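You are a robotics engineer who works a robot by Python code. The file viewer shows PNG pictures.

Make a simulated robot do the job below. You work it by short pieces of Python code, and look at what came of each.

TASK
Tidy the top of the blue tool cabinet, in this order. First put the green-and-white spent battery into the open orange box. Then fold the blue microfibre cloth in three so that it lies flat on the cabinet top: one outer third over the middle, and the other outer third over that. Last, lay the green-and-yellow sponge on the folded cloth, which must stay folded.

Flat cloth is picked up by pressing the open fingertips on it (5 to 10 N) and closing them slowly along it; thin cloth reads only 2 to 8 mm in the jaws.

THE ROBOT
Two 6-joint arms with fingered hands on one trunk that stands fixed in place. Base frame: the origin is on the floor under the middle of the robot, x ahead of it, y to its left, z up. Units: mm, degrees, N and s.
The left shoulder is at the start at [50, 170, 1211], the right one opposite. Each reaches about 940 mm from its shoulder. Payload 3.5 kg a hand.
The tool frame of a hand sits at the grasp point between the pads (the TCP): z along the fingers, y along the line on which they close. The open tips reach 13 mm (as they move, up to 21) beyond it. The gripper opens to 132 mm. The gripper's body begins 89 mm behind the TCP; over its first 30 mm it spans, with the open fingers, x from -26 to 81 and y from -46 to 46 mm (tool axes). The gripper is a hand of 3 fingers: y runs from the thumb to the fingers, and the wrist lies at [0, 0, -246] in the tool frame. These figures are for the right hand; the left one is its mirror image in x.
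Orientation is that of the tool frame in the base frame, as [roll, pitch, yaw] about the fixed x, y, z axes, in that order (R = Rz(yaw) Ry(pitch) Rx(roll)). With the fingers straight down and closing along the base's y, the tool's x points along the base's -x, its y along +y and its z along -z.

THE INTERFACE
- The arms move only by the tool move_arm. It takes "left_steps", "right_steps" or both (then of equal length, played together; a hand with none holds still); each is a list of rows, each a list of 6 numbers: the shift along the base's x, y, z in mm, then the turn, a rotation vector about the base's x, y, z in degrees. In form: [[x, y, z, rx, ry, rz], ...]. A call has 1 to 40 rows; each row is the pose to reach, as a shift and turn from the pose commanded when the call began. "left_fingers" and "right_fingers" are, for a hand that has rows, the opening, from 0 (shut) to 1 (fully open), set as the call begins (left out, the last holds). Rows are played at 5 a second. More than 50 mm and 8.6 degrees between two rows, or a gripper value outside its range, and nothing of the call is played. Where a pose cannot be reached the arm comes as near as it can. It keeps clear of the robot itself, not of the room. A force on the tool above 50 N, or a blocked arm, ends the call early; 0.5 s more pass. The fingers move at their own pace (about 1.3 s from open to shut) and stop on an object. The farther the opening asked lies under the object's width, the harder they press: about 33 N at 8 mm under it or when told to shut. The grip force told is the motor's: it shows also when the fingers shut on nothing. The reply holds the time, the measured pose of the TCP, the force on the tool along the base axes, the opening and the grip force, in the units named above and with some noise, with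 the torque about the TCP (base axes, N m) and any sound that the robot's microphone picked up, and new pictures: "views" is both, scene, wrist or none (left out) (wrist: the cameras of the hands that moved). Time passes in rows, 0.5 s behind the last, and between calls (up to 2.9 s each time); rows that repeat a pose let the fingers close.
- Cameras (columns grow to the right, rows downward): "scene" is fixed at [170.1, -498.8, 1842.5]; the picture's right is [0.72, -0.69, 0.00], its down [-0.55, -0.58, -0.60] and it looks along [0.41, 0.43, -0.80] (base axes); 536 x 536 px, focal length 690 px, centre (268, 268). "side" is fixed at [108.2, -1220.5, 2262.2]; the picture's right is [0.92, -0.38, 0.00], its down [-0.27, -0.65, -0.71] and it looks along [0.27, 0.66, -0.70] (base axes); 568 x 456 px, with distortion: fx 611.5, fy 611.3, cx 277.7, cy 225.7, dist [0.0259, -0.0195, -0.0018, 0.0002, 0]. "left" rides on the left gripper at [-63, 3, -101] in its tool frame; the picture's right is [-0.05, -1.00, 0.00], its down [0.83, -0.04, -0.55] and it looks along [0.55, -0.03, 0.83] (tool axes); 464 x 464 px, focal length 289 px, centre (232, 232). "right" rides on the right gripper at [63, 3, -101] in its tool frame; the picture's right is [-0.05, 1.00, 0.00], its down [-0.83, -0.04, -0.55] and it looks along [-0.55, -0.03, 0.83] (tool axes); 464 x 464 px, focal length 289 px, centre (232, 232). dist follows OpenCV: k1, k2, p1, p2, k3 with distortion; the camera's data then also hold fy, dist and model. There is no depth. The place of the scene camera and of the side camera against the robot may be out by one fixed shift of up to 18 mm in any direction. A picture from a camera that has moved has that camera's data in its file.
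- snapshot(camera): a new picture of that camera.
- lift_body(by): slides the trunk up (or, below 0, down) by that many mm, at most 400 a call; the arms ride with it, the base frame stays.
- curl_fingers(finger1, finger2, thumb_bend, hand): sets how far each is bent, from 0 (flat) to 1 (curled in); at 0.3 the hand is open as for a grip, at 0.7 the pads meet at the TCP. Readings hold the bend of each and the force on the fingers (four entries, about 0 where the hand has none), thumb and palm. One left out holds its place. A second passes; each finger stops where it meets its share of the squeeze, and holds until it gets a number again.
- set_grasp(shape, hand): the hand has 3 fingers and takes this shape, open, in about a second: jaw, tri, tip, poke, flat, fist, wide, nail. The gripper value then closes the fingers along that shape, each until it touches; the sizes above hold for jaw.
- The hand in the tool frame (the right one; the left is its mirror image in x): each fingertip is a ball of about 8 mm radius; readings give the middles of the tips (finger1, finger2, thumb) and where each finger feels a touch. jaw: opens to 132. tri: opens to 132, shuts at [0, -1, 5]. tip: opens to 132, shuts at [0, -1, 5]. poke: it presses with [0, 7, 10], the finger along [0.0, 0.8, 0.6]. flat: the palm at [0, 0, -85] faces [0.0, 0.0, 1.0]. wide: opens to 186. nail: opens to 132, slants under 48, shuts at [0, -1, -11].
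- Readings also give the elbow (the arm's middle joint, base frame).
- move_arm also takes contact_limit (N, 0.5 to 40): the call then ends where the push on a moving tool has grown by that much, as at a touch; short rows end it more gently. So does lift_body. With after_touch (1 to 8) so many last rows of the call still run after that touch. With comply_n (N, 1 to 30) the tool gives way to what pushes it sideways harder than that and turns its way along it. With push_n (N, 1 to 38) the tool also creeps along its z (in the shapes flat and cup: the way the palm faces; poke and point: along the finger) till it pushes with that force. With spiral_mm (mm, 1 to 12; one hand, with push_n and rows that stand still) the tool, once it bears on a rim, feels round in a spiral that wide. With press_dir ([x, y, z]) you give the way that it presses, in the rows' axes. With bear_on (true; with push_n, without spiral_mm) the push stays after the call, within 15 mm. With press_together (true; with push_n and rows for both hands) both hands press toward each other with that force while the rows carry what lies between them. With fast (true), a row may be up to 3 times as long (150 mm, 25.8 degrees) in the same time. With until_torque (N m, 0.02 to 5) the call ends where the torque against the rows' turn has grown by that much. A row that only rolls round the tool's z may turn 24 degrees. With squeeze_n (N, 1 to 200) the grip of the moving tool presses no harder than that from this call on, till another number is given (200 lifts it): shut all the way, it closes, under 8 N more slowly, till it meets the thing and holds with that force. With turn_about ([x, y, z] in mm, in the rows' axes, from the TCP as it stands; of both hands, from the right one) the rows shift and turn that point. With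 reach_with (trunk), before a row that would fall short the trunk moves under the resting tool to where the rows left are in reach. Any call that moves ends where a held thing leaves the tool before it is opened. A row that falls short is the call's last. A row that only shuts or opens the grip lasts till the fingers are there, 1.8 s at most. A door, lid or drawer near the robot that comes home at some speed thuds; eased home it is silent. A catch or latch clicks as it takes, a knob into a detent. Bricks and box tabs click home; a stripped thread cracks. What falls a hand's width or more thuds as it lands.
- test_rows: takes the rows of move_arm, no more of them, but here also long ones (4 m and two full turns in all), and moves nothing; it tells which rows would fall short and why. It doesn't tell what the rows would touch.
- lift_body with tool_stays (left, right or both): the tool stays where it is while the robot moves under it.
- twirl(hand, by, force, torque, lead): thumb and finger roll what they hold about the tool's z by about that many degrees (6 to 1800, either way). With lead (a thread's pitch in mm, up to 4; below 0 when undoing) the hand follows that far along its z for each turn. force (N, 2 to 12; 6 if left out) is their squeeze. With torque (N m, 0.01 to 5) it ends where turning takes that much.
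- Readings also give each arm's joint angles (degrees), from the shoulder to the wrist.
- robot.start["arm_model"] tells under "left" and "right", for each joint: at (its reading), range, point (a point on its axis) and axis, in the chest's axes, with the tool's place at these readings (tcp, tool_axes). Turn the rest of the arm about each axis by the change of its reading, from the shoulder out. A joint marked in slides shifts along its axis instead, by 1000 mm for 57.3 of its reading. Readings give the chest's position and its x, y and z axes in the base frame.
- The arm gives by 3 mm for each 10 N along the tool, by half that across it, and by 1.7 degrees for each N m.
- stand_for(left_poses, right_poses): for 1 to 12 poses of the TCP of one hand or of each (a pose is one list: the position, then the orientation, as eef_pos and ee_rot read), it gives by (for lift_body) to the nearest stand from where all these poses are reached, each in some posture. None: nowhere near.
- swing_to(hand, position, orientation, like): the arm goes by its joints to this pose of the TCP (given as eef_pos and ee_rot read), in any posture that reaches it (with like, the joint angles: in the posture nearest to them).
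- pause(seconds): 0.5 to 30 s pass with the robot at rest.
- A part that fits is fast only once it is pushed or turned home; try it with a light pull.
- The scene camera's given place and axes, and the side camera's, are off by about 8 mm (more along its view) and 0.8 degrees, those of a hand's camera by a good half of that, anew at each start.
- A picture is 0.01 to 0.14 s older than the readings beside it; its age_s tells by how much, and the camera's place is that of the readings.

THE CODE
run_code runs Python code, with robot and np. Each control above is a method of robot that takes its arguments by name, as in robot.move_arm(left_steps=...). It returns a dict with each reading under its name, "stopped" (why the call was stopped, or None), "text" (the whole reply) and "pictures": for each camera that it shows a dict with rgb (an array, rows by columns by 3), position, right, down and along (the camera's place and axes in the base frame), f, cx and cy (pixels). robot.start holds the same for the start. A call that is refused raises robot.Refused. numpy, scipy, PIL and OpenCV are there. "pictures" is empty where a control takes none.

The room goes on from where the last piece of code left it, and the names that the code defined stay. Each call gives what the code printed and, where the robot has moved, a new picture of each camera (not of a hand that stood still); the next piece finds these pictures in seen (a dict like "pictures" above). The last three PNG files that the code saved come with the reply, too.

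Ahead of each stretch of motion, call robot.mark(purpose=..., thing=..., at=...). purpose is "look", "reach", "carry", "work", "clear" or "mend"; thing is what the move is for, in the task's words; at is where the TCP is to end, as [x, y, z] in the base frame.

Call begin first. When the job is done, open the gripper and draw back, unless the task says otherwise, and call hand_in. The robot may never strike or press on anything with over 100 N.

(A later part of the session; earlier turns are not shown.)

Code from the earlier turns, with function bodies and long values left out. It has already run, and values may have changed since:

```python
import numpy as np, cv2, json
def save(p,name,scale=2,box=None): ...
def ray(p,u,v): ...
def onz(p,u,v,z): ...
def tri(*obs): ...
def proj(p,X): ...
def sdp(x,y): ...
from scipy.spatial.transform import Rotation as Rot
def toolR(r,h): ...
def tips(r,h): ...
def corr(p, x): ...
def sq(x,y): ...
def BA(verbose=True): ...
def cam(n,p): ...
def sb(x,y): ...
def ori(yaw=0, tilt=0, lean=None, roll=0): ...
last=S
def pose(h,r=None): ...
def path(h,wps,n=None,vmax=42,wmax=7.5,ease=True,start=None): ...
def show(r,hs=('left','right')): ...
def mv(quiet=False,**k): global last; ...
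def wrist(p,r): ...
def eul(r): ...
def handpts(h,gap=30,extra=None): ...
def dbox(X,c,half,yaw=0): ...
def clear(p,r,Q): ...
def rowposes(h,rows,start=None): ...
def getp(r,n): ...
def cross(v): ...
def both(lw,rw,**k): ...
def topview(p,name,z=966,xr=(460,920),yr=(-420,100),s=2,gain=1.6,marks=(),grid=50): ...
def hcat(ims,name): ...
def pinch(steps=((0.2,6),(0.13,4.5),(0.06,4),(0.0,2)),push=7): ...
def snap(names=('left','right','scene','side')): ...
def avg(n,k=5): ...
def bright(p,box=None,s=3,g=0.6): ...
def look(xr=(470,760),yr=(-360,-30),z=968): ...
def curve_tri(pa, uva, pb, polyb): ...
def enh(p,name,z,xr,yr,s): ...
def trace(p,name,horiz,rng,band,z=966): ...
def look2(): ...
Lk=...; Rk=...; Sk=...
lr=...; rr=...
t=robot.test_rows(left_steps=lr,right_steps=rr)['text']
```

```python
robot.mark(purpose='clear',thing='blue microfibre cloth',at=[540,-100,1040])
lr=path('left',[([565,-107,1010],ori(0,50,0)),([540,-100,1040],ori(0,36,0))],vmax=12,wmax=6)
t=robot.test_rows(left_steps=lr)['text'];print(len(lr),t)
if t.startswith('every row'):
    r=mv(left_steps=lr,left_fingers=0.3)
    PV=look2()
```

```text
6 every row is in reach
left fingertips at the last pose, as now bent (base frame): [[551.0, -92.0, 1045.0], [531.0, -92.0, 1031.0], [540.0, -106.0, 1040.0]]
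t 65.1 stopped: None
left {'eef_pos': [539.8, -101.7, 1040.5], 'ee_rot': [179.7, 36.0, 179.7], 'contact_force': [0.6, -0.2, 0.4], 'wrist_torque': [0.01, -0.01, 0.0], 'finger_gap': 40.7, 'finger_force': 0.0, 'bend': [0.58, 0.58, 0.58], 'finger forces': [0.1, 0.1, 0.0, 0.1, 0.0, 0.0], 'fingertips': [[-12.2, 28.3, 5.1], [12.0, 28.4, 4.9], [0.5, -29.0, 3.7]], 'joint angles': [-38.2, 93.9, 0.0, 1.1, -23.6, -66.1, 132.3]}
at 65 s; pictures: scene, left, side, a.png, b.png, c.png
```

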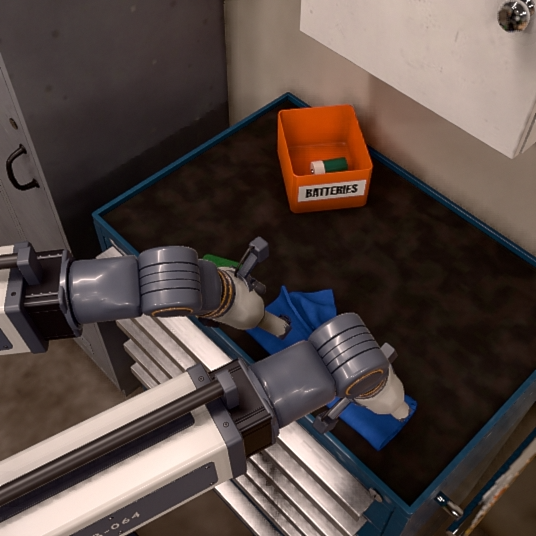

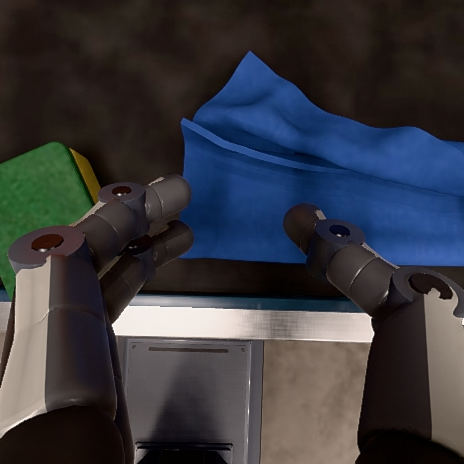

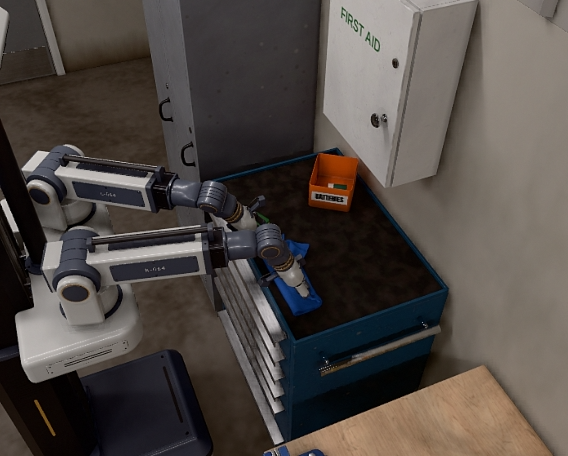

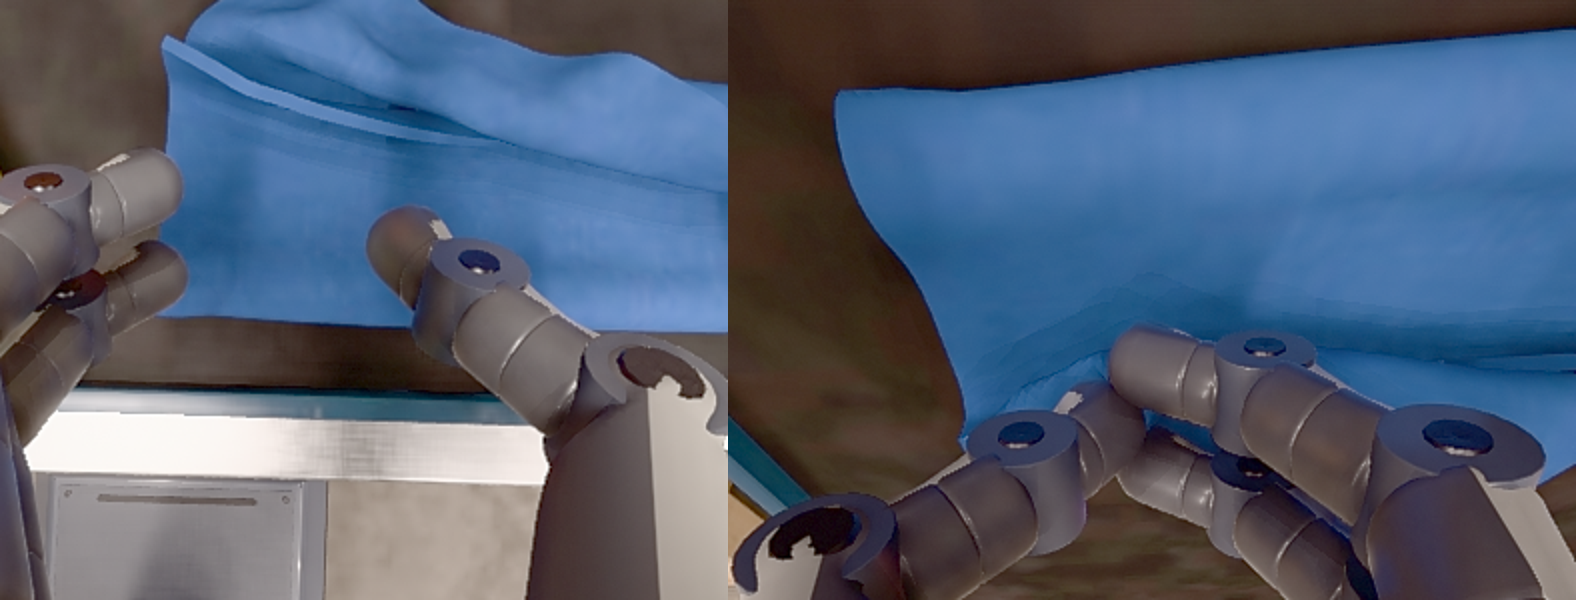

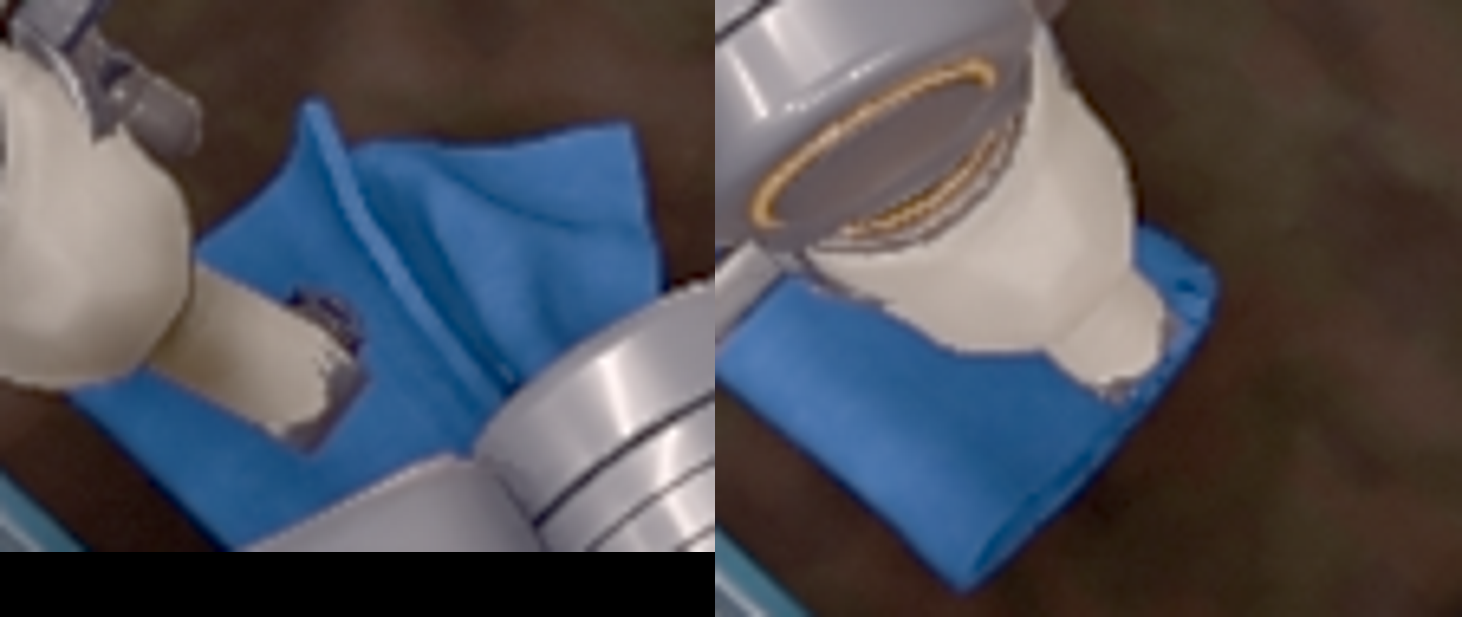

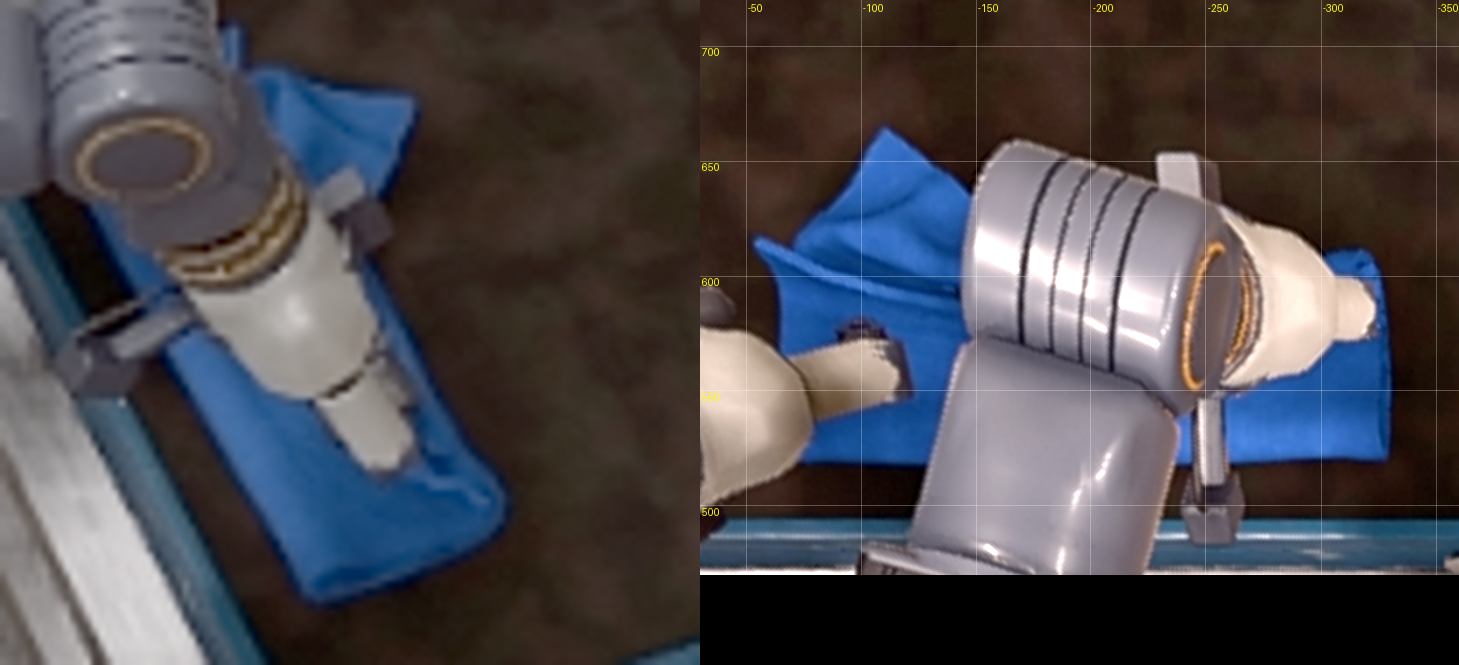

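```python
Lk,Rk,Sk,Dk=[cam(n,PV[n]) for n in('left','right','scene','side')]
print('corner',tri((Lk,250,50.5),(Sk,235+632/6.5,270+122/6.5),(Dk,250+416/7,230+95/7)))
print('flap1 corner',tri((Lk,182,120),(Sk,235+313/6.5,270+100/6.5),(Dk,250+235/7,230+25/7)))
sidepoly=[(250+a/7,230+b/7) for a,b in[(416,95),(412,130),(395,175),(375,215),(380,270),(400,320),(420,370)]]
scpoly=[(235+a/6.5,270+b/6.5) for a,b in[(632,122),(645,200),(660,250),(662,290)]]
for uv in[(270,68),(290,84),(320,108),(350,120),(380,127),(410,126),(440,139),(462,142)]:
    print(uv,curve_tri(Lk,uv,Dk,sidepoly),curve_tri(Lk,uv,Sk,scpoly))
bright(PV['left'],(160,30,464,230),4.5,0.7).save('a.png')
bright(avg('side',10),(270,228,335,320),13,0.6).save('b.png')
```

```text
corner (array([ 666. , -109.7,  968.3]), [1.4, 0.8, 0.6])
flap1 corner (array([600.9, -69.6, 998.9]), [1.1, 1.5, 0.9])
(270, 68) (array([ 656.6, -125.2,  962.1]), np.float64(0.0)) (array([ 655.3, -124.9,  964.2]), np.float64(0.1))
(290, 84) (array([ 644.9, -139.6,  963.5]), np.float64(0.0)) (array([ 644.9, -139.6,  963.5]), np.float64(0.0))
(320, 108) (array([ 626.7, -160.3,  967.5]), np.float64(0.0)) (array([ 617.6, -154.3,  986. ]), np.float64(6.4))
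(350, 120) (array([ 617.4, -179.8,  971.6]), np.float64(0.1)) (array([ 600.2, -163.5, 1009.2]), np.float64(9.7))
(380, 127) (array([ 610.2, -196.4,  979.4]), np.float64(0.1)) (array([ 589.2, -170.4, 1027.4]), np.float64(10.8))
(410, 126) (array([ 605.2, -206.6,  994.4]), np.float64(0.1)) (array([ 584.2, -176. , 1041.6]), np.float64(9.4))
(440, 139) (array([ 604.5, -237.1,  978.7]), np.float64(0.0)) (array([ 574.3, -180.4, 1053.4]), np.float64(12.0))
(462, 142) (array([ 601.7, -248.9,  982.3]), np.float64(0.0)) (array([ 570.6, -183.1, 1060.7]), np.float64(11.9))
at 65 s; pictures: a.png, b.png
```

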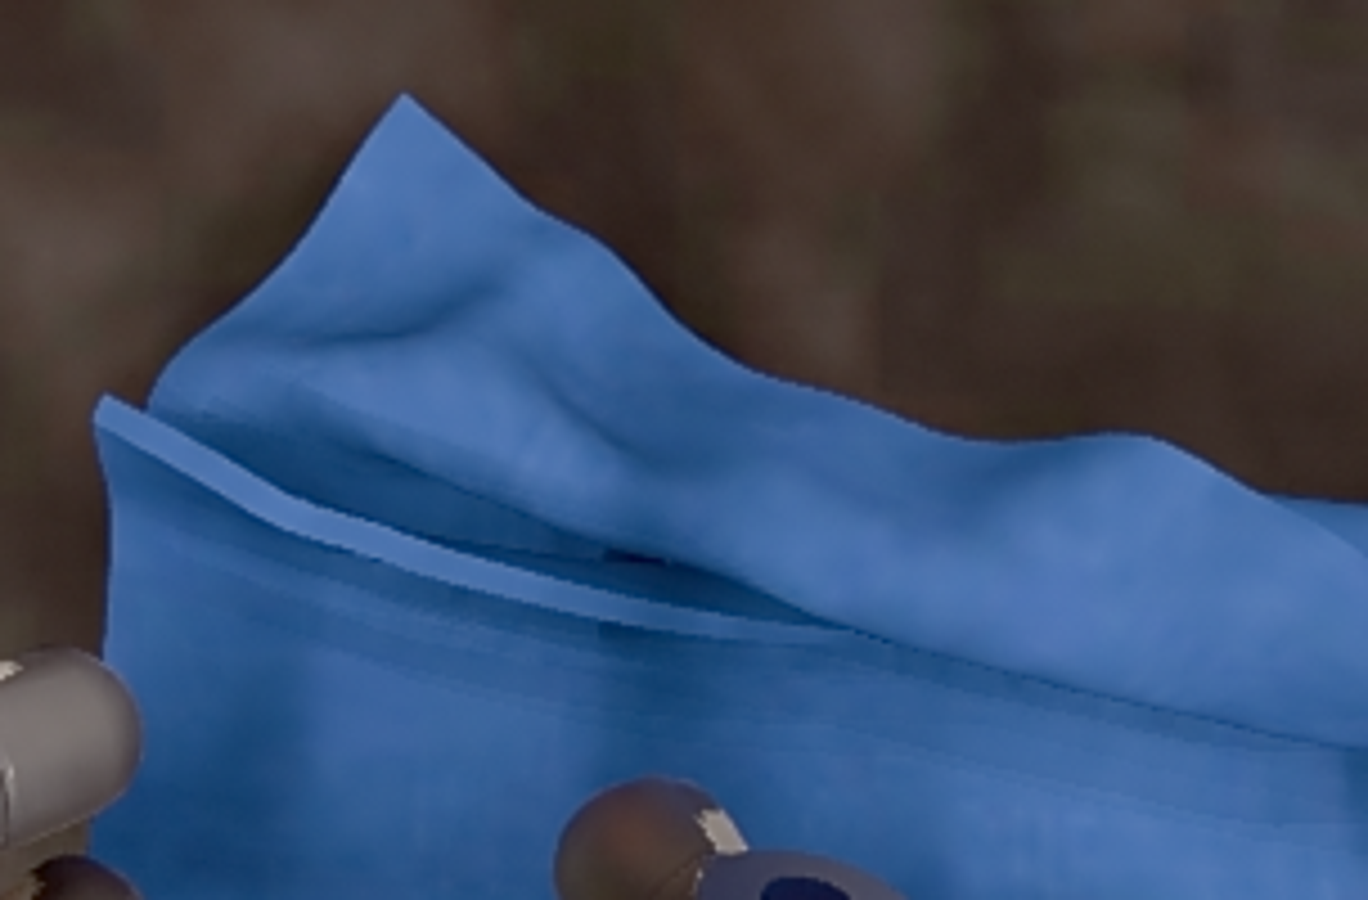

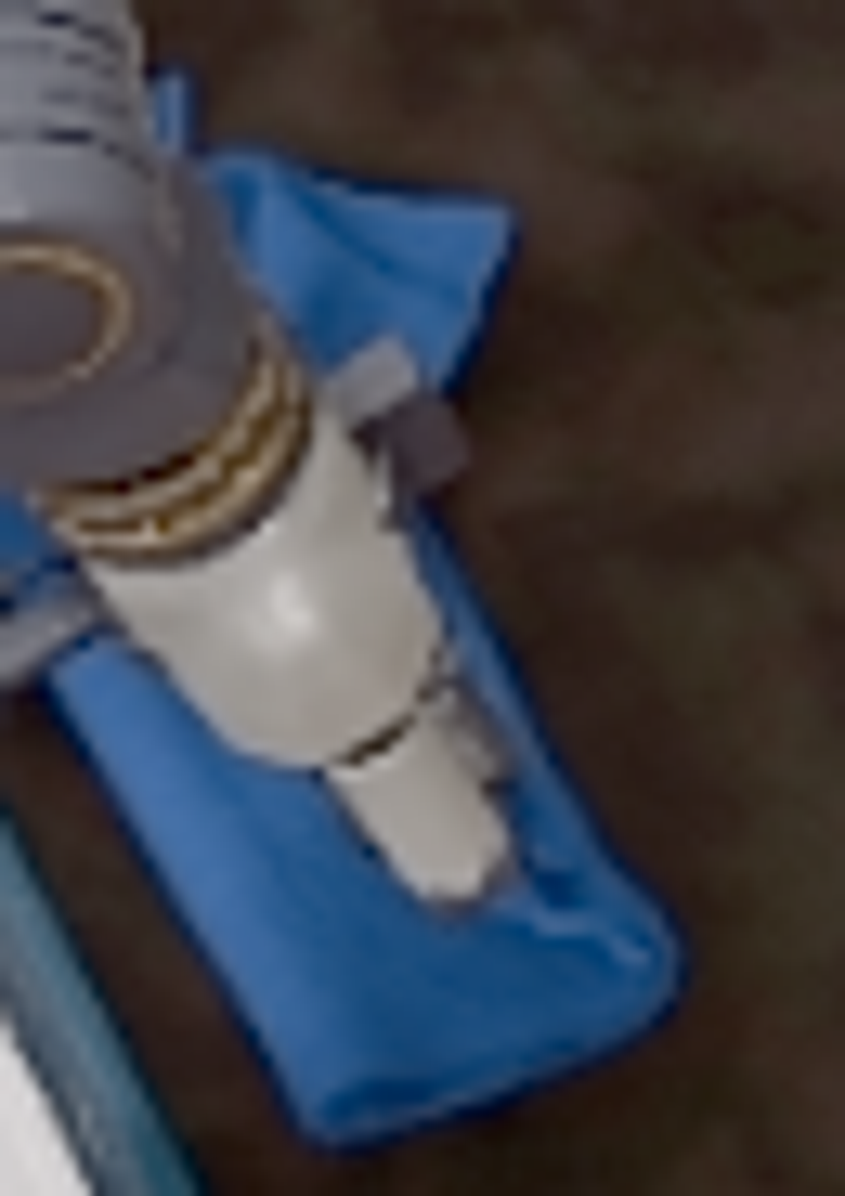

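```python
robot.mark(purpose='mend',thing='blue microfibre cloth',at=[640,-185,1040])
def oL(lean=35,ty=8): return Rot.from_euler('y',ty,degrees=True)*ori(-90,lean)
lr,rr=both([([585,-135,1060],ori(-45,33,-45)),([636,-180,1042],oL())],[([608,-284,1007],ori(0,33,0)),([642,-284,1006],ori(0,41,0))],vmax=20,wmax=7.5)
t=robot.test_rows(left_steps=lr,right_steps=rr)['text'];print(len(lr),t)
def mind(pl,rl,gl,pr,rr_,gr):
    A=handpts('left',gl);B=handpts('right',gr);XA=pl+rl.apply(A[:,:3]);XB=pr+rr_.apply(B[:,:3])
    return round((np.linalg.norm(XA[:,None]-XB[None],axis=2)-A[:,3][:,None]-B[:,3][None]).min())
print([mind(*a,60,*b,4) for a,b in zip(rowposes('left',lr),rowposes('right',rr))])
if t.startswith('every row'):
    r=mv(left_steps=lr,right_steps=rr,left_fingers=0.45)
    PW=look2();save(PW['left'],'a.png',2.3)
```

```text
14 every row is in reach
left fingertips at the last pose, as now bent (base frame): [[664.0, -191.0, 1040.0], [662.0, -171.0, 1027.0], [607.0, -181.0, 1042.0]]
right fingertips at the last pose, as now bent (base frame): [[634.0, -278.0, 996.0], [652.0, -278.0, 1012.0], [642.0, -288.0, 1006.0]]
[74, 72, 70, 68, 65, 63, 62, 59, 56, 53, 50, 47, 45, 43]
t 68.4 stopped: None
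left {'eef_pos': [635.9, -178.3, 1040.6], 'ee_rot': [-170.4, 34.6, 95.8], 'contact_force': [-0.7, -0.3, -0.2], 'wrist_torque': [-0.01, -0.02, -0.04], 'finger_gap': 59.1, 'finger_force': 0.0, 'bend': [0.53, 0.52, 0.52], 'finger forces': [0.1, 0.1, 0.0, 0.1, 0.1, 0.1], 'fingertips': [[-11.1, 37.9, 4.9], [11.8, 37.4, 5.1], [0.7, -39.0, 3.9]], 'joint angles': [-18.7, 92.8, 0.0, 13.0, 35.4, -87.7, 21.6]}
right {'eef_pos': [641.3, -283.4, 1006.5], 'ee_rot': [-180.0, 41.1, 179.9], 'contact_force': [0.3, -0.1, 0.8], 'wrist_torque': [0.01, 0.07, 0.01], 'finger_gap': 3.8, 'finger_force': 32.5, 'bend': [0.72, 0.72, 0.7], 'finger forces': [0.0, 0.0, 0.1, 0.0, 0.0, 0.0], 'fingertips': [[12.2, 5.5, 3.5], [-12.4, 4.7, 3.0], [-0.5, -4.6, 1.4]], 'joint angles': [14.8, 87.8, 0.0, 1.4, 12.9, -48.3, -109.9]}
at 69 s; pictures: scene, right, left, side, b.png, c.png, a.png
```

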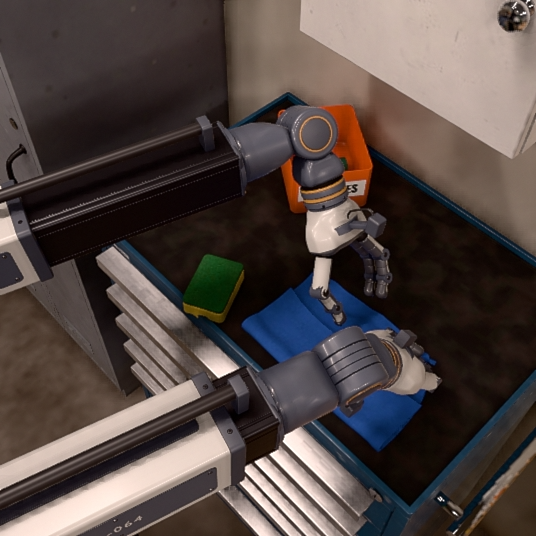

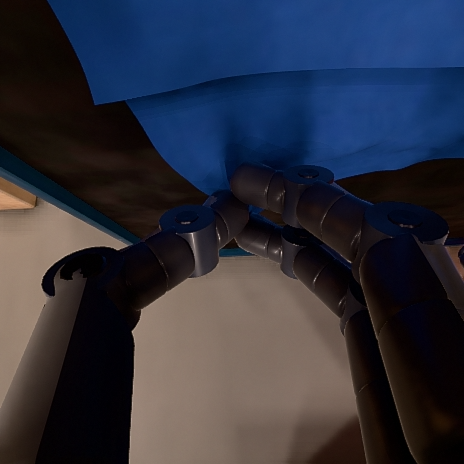

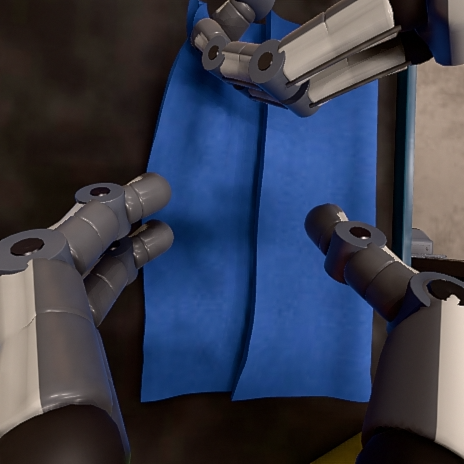

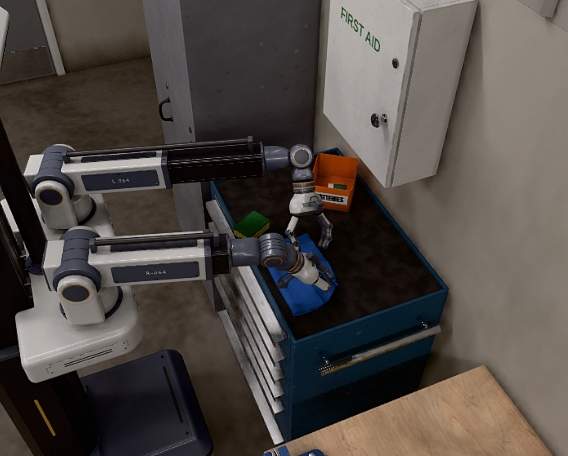

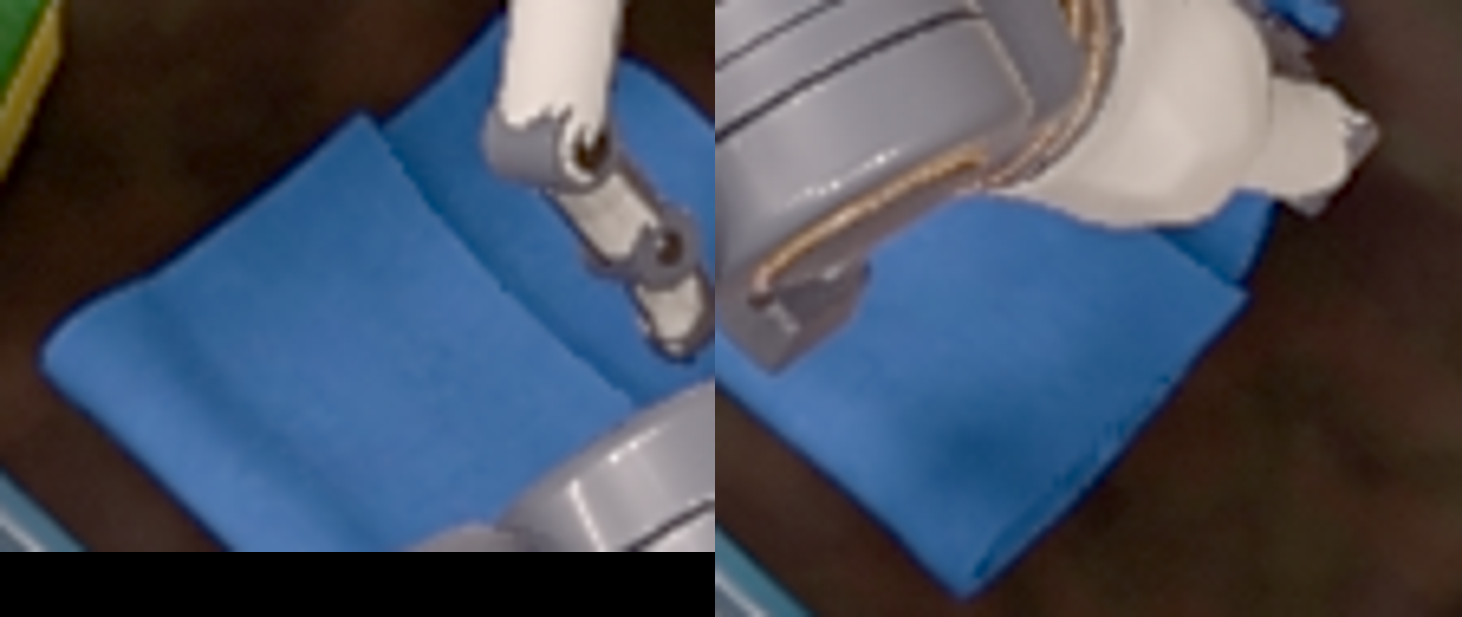

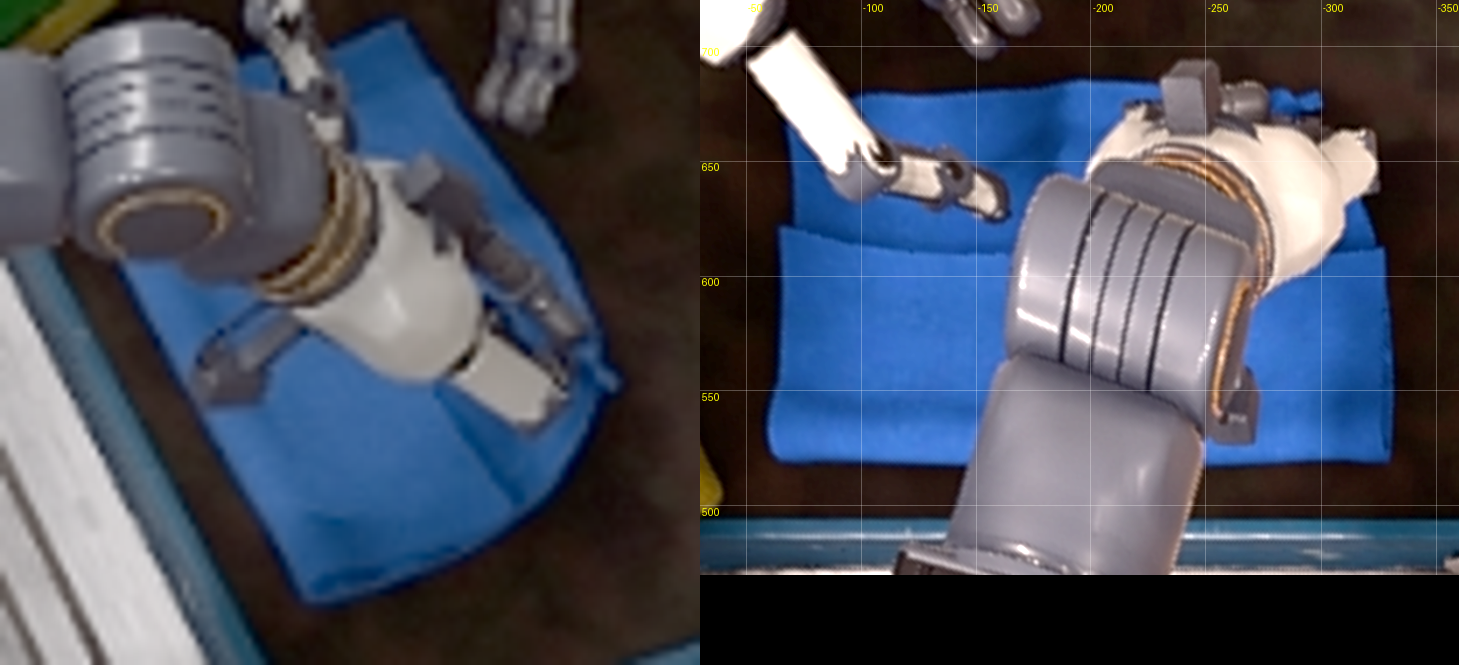

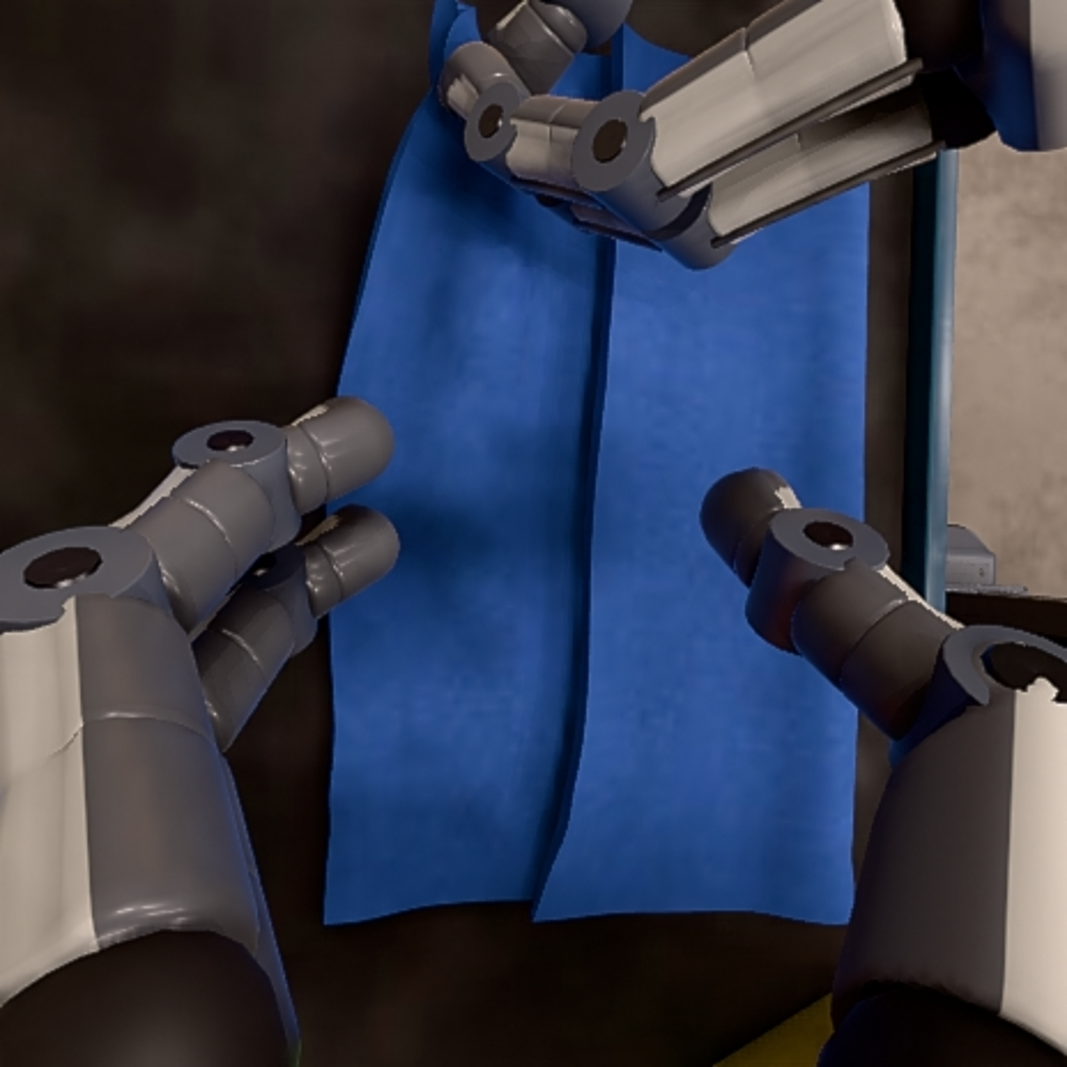

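```python
def bluemask(p):
    A=np.asarray(p['rgb'],float);return (A[...,2]-A[...,0])>25
def edge_left(p,rows,cols=(100,260)):
    M=bluemask(p);o=[]
    for v_ in rows:
        j=np.where(M[v_,cols[0]:cols[1]])[0]
        if len(j): o.append((cols[0]+j[0],v_+.5))
    return o
Lk,Rk,Sk,Dk=[cam(n,PW[n]) for n in('left','right','scene','side')]
E=edge_left(PW['left'],[50,70,90,110,130,150,168,290,330,390],(138,260))
sidepoly=[(250+a/7,230+b/7) for a,b in[(402,20),(440,70),(490,140),(540,205),(572,255),(595,320),(603,360)]]
rpoly=[(335,180),(365,173),(400,168),(420,161),(445,158),(463,158)]
for uv in E: print(uv,curve_tri(Lk,uv,Dk,sidepoly),curve_tri(Lk,uv,Rk,rpoly))
print(tips(last,'right'))
bright(PW['right'],(200,40,464,240),5,0.5).save('a.png')
hcat([bright(avg('scene',6),(290,260,450,400),5,0.6),bright(avg('side',6),(290,225,345,300),9,0.6)],'b.png')
```

```text
(np.int64(179), 50.5) (array([ 667.5, -274.4, 1003.8]), np.float64(0.8)) (array([ 667.4, -273.1, 1005.9]), np.float64(89.8))
(np.int64(170), 70.5) (array([ 672.3, -267.8,  994.9]), np.float64(1.1)) (array([ 672. , -265.6,  998.8]), np.float64(71.6))
(np.int64(164), 90.5) (array([ 675.9, -260.7,  985.2]), np.float64(0.9)) (array([ 675.3, -257.6,  991.5]), np.float64(53.0))
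(np.int64(159), 110.5) (array([ 679.3, -252.9,  974.3]), np.float64(0.4)) (array([ 678.2, -248.5,  984.8]), np.float64(34.0))
(np.int64(154), 130.5) (array([ 683.7, -245.9,  957. ]), np.float64(0.0)) (array([ 681.3, -238.5,  978.1]), np.float64(14.8))
(np.int64(150), 150.5) (array([ 683.9, -227.9,  970.8]), np.float64(0.0)) (array([ 683.8, -227.5,  972.3]), np.float64(0.3))
(np.int64(146), 168.5) (array([ 685.6, -215.8,  972.2]), np.float64(0.0)) (array([ 686. , -216.5,  969.3]), np.float64(0.2))
(np.int64(143), 290.5) (array([ 684. , -137.8,  967.8]), np.float64(0.0)) (array([ 685.1, -136.2,  959. ]), np.float64(38.5))
(np.int64(144), 330.5) (array([ 681.8, -113. ,  970.2]), np.float64(0.1)) (array([ 683. , -109.6,  959.7]), np.float64(91.6))
(np.int64(140), 390.5) (array([683.3, -70.6, 961.3]), np.float64(0.1)) (array([682.4, -74.7, 969.3]), np.float64(164.7))
[[ 634.41694978 -277.88797842  995.84255013]
 [ 652.62449761 -278.71975784 1012.39076287]
 [ 642.58907655 -288.00225687 1005.77369887]]
at 69 s; pictures: a.png, b.png
```

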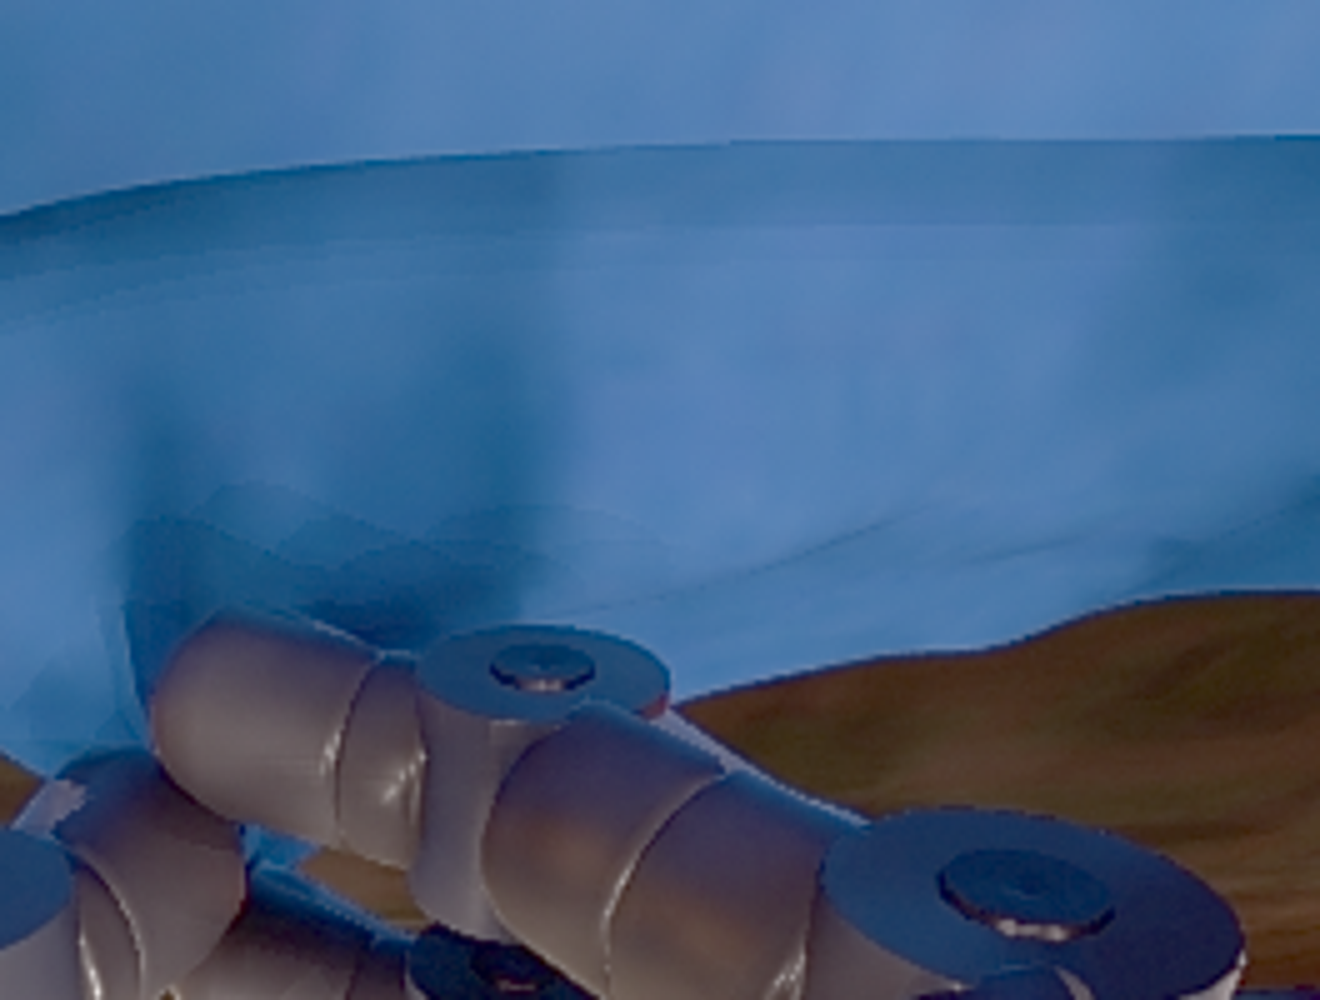

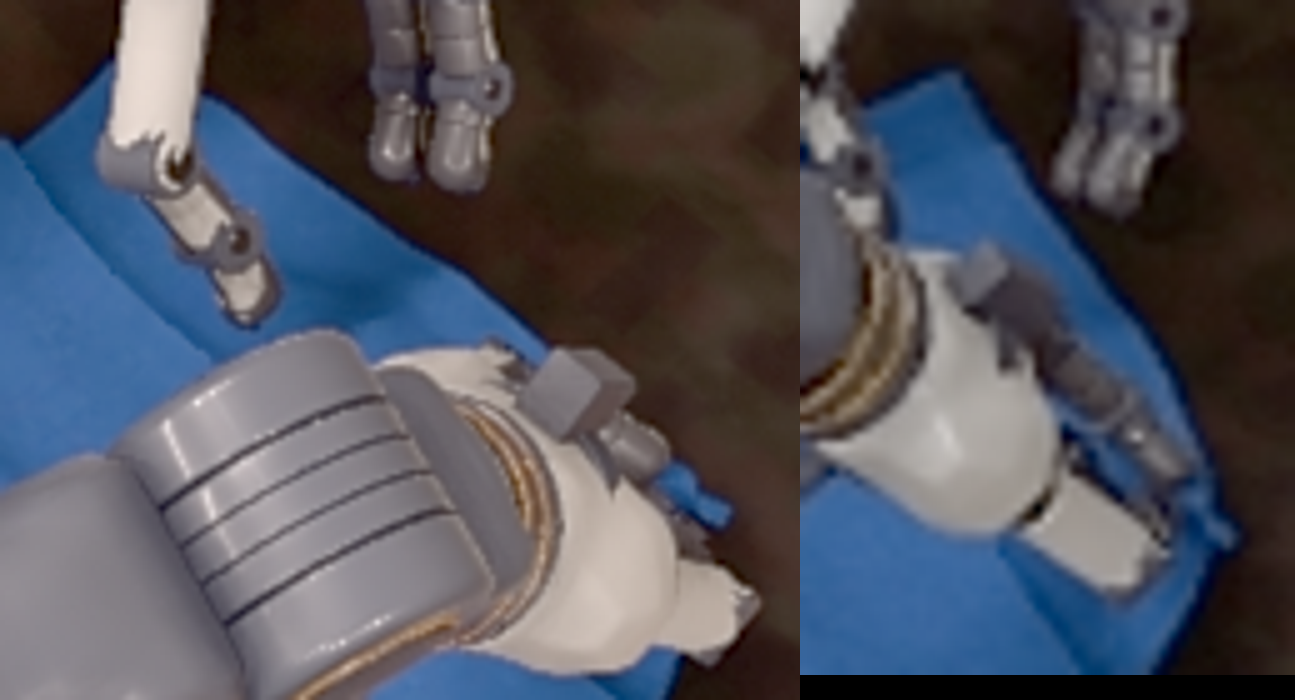

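```python
print('far left corner',onz(Lk,141,401.5,965).round(1),[onz(Lk,*uv,965).round(1) for uv in[(143,360),(144,330),(143,290)]],'flap1 corner',onz(Lk,232,400.5,970).round(1))
robot.mark(purpose='mend',thing='blue microfibre cloth',at=[672,-103,976])
lr=path('left',[([664,-120,1035],ori(-25,8,-90)),([672,-103,1000],ori(0))],vmax=20,wmax=7.5)
t=robot.test_rows(left_steps=lr)['text'];print(len(lr),t)
if t.startswith('every row'):
    r=mv(left_steps=lr,left_fingers=0.19)
    PX=avg('left',3);mk=tips(last,'left');print(mk)
    topview(PX,'left',z=965,xr=(590,740),yr=(-200,-40),s=6,marks=mk,grid=20).save('a.png')
```

```text
far left corner [681.9 -65.4 965. ] [array([682. , -92.2, 965. ]), array([ 682.4, -111.6,  965. ]), array([ 684.4, -137.6,  965. ])] flap1 corner [622.7 -66.1 970. ]
15 every row is in reach
left fingertips at the last pose, as now bent (base frame): [[684.0, -66.0, 996.0], [660.0, -66.0, 996.0], [672.0, -142.0, 997.0]]
t 72.3 stopped: None
left {'eef_pos': [670.7, -103.5, 1001.1], 'ee_rot': [-179.6, -0.2, -179.8], 'contact_force': [-0.1, -0.4, -0.1], 'wrist_torque': [0.03, -0.01, 0.01], 'finger_gap': 25.3, 'finger_force': 0.1, 'bend': [0.63, 0.63, 0.62], 'finger forces': [0.0, 0.1, 0.0, 0.1, 0.0, 0.0], 'fingertips': [[-12.2, 19.9, 4.5], [12.1, 20.6, 4.6], [-0.6, -21.6, 3.4]], 'joint angles': [-23.6, 93.2, 0.0, 14.8, 0.3, -93.2, 113.8]}
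[[ 682.81430634  -83.5894925   996.4186249 ]
 [ 658.51179536  -82.97503553  996.39856392]
 [ 671.36413029 -125.12102338  997.84880348]]
at 72 s; pictures: scene, left, side, a.png
```

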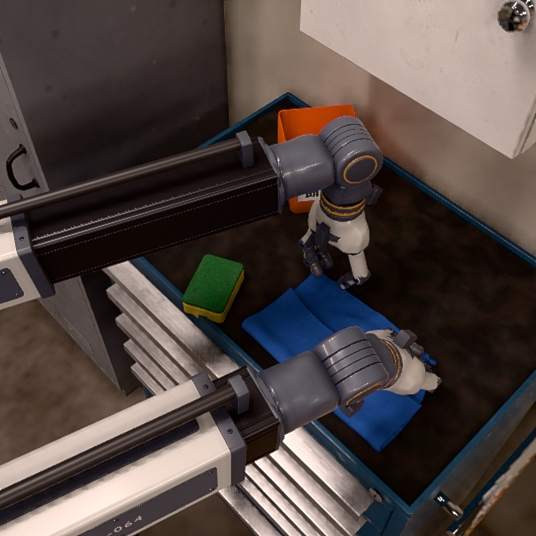

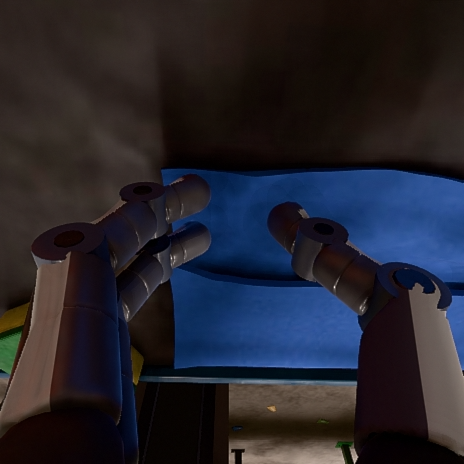

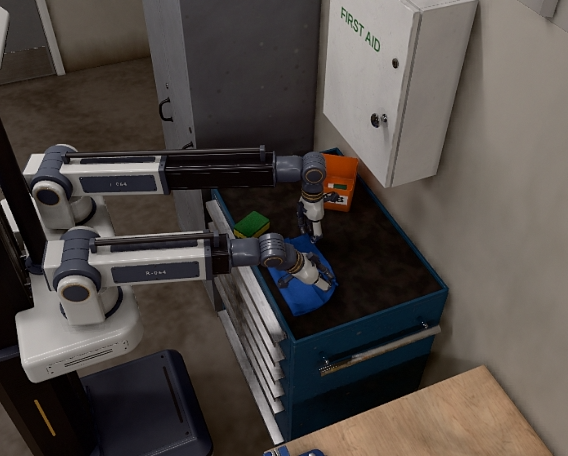

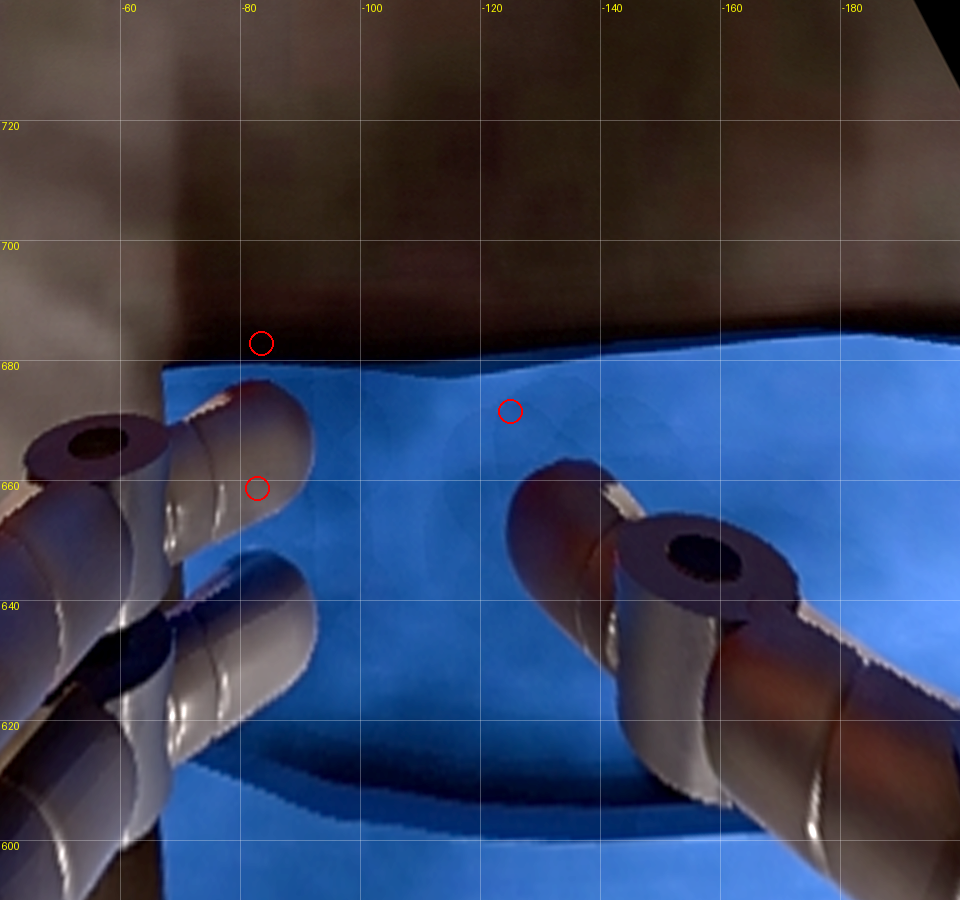

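```python
r=mv(left_steps=path('left',[([671.5,-101.5,979],ori(0))],vmax=12))
r=mv(left_steps=[[0]*6]*4,push_n=7)
if r['left_contact_force'][2]<4: r=mv(left_steps=[[0]*6]*3,push_n=7)
for f,s in((0.12,4.5),(0.05,4),(0.0,2)):
    r=mv(True,left_steps=[[0,-s,0,0,0,0]]*2,left_fingers=f,push_n=7)
    print(r['stopped'],[r['left_'+k] for k in('eef_pos','contact_force','finger_gap','finger_force','fingertips')])
r=mv(left_steps=path('left',[([668,-111,990],ori(0,10,0)),([660,-109,1004],ori(0,30,0))],vmax=9,wmax=7))
PY=look2()
```

```text
t 73.1 stopped: None
left {'eef_pos': [673.0, -101.1, 979.4], 'ee_rot': [179.8, 0.1, -179.9], 'contact_force': [-1.0, 0.1, 0.2], 'wrist_torque': [0.01, -0.04, 0.01], 'finger_gap': 25.3, 'finger_force': 0.0, 'bend': [0.63, 0.63, 0.62], 'finger forces': [0.1, 0.1, 0.0, 0.0, 0.0, 0.0], 'fingertips': [[-12.2, 19.9, 4.5], [12.1, 20.6, 4.6], [-0.6, -21.6, 3.4]], 'joint angles': [-23.5, 91.3, 0.0, 14.7, -0.1, -91.2, 113.6]}
t 74.2 stopped: None
left {'eef_pos': [672.2, -100.9, 977.1], 'ee_rot': [179.9, 0.2, -179.9], 'contact_force': [-1.2, -0.3, 7.6], 'wrist_torque': [0.02, 0.05, 0.03], 'finger_gap': 25.9, 'finger_force': 0.0, 'bend': [0.63, 0.63, 0.62], 'finger forces': [0.0, 0.0, 0.0, 0.0, 0.0, 0.1], 'fingertips': [[-12.2, 19.9, 4.5], [12.1, 20.6, 4.6], [-0.6, -21.6, 3.4]], 'joint angles': [-23.5, 91.1, 0.0, 14.7, -0.1, -90.9, 113.6]}
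None [[671.3, -106.3, 974.6], [0.4, 0.5, 3.0], 14.1, 10.8, [[-12.0, 8.6, 2.3], [11.8, 8.0, 2.3], [0.2, -5.7, -1.2]]]
None [[672.5, -108.7, 973.7], [0.7, 1.4, 6.4], 8.9, 12.3, [[-12.1, 7.9, 3.1], [12.2, 7.9, 2.7], [0.5, -6.1, 0.3]]]
None [[672.8, -110.6, 974.2], [-0.9, 1.4, 7.1], 6.9, 33.1, [[-13.1, 6.9, 2.8], [12.2, 7.9, 2.7], [1.0, -5.1, -0.5]]]
t 78.3 stopped: None
left {'eef_pos': [659.5, -109.7, 1001.7], 'ee_rot': [180.0, 29.9, 179.5], 'contact_force': [-1.0, -0.8, 0.6], 'wrist_torque': [0.01, 0.0, 0.02], 'finger_gap': 6.6, 'finger_force': 32.9, 'bend': [0.71, 0.71, 0.69], 'finger forces': [0.0, 0.1, 0.0, 0.1, 0.1, 0.1], 'fingertips': [[-13.1, 6.9, 2.8], [12.4, 7.2, 3.2], [1.0, -5.1, -0.5]], 'joint angles': [-29.9, 90.5, 0.0, 8.0, -15.9, -64.8, 123.1]}
at 78 s; pictures: scene, left, side, a.png, b.png, c.png
```

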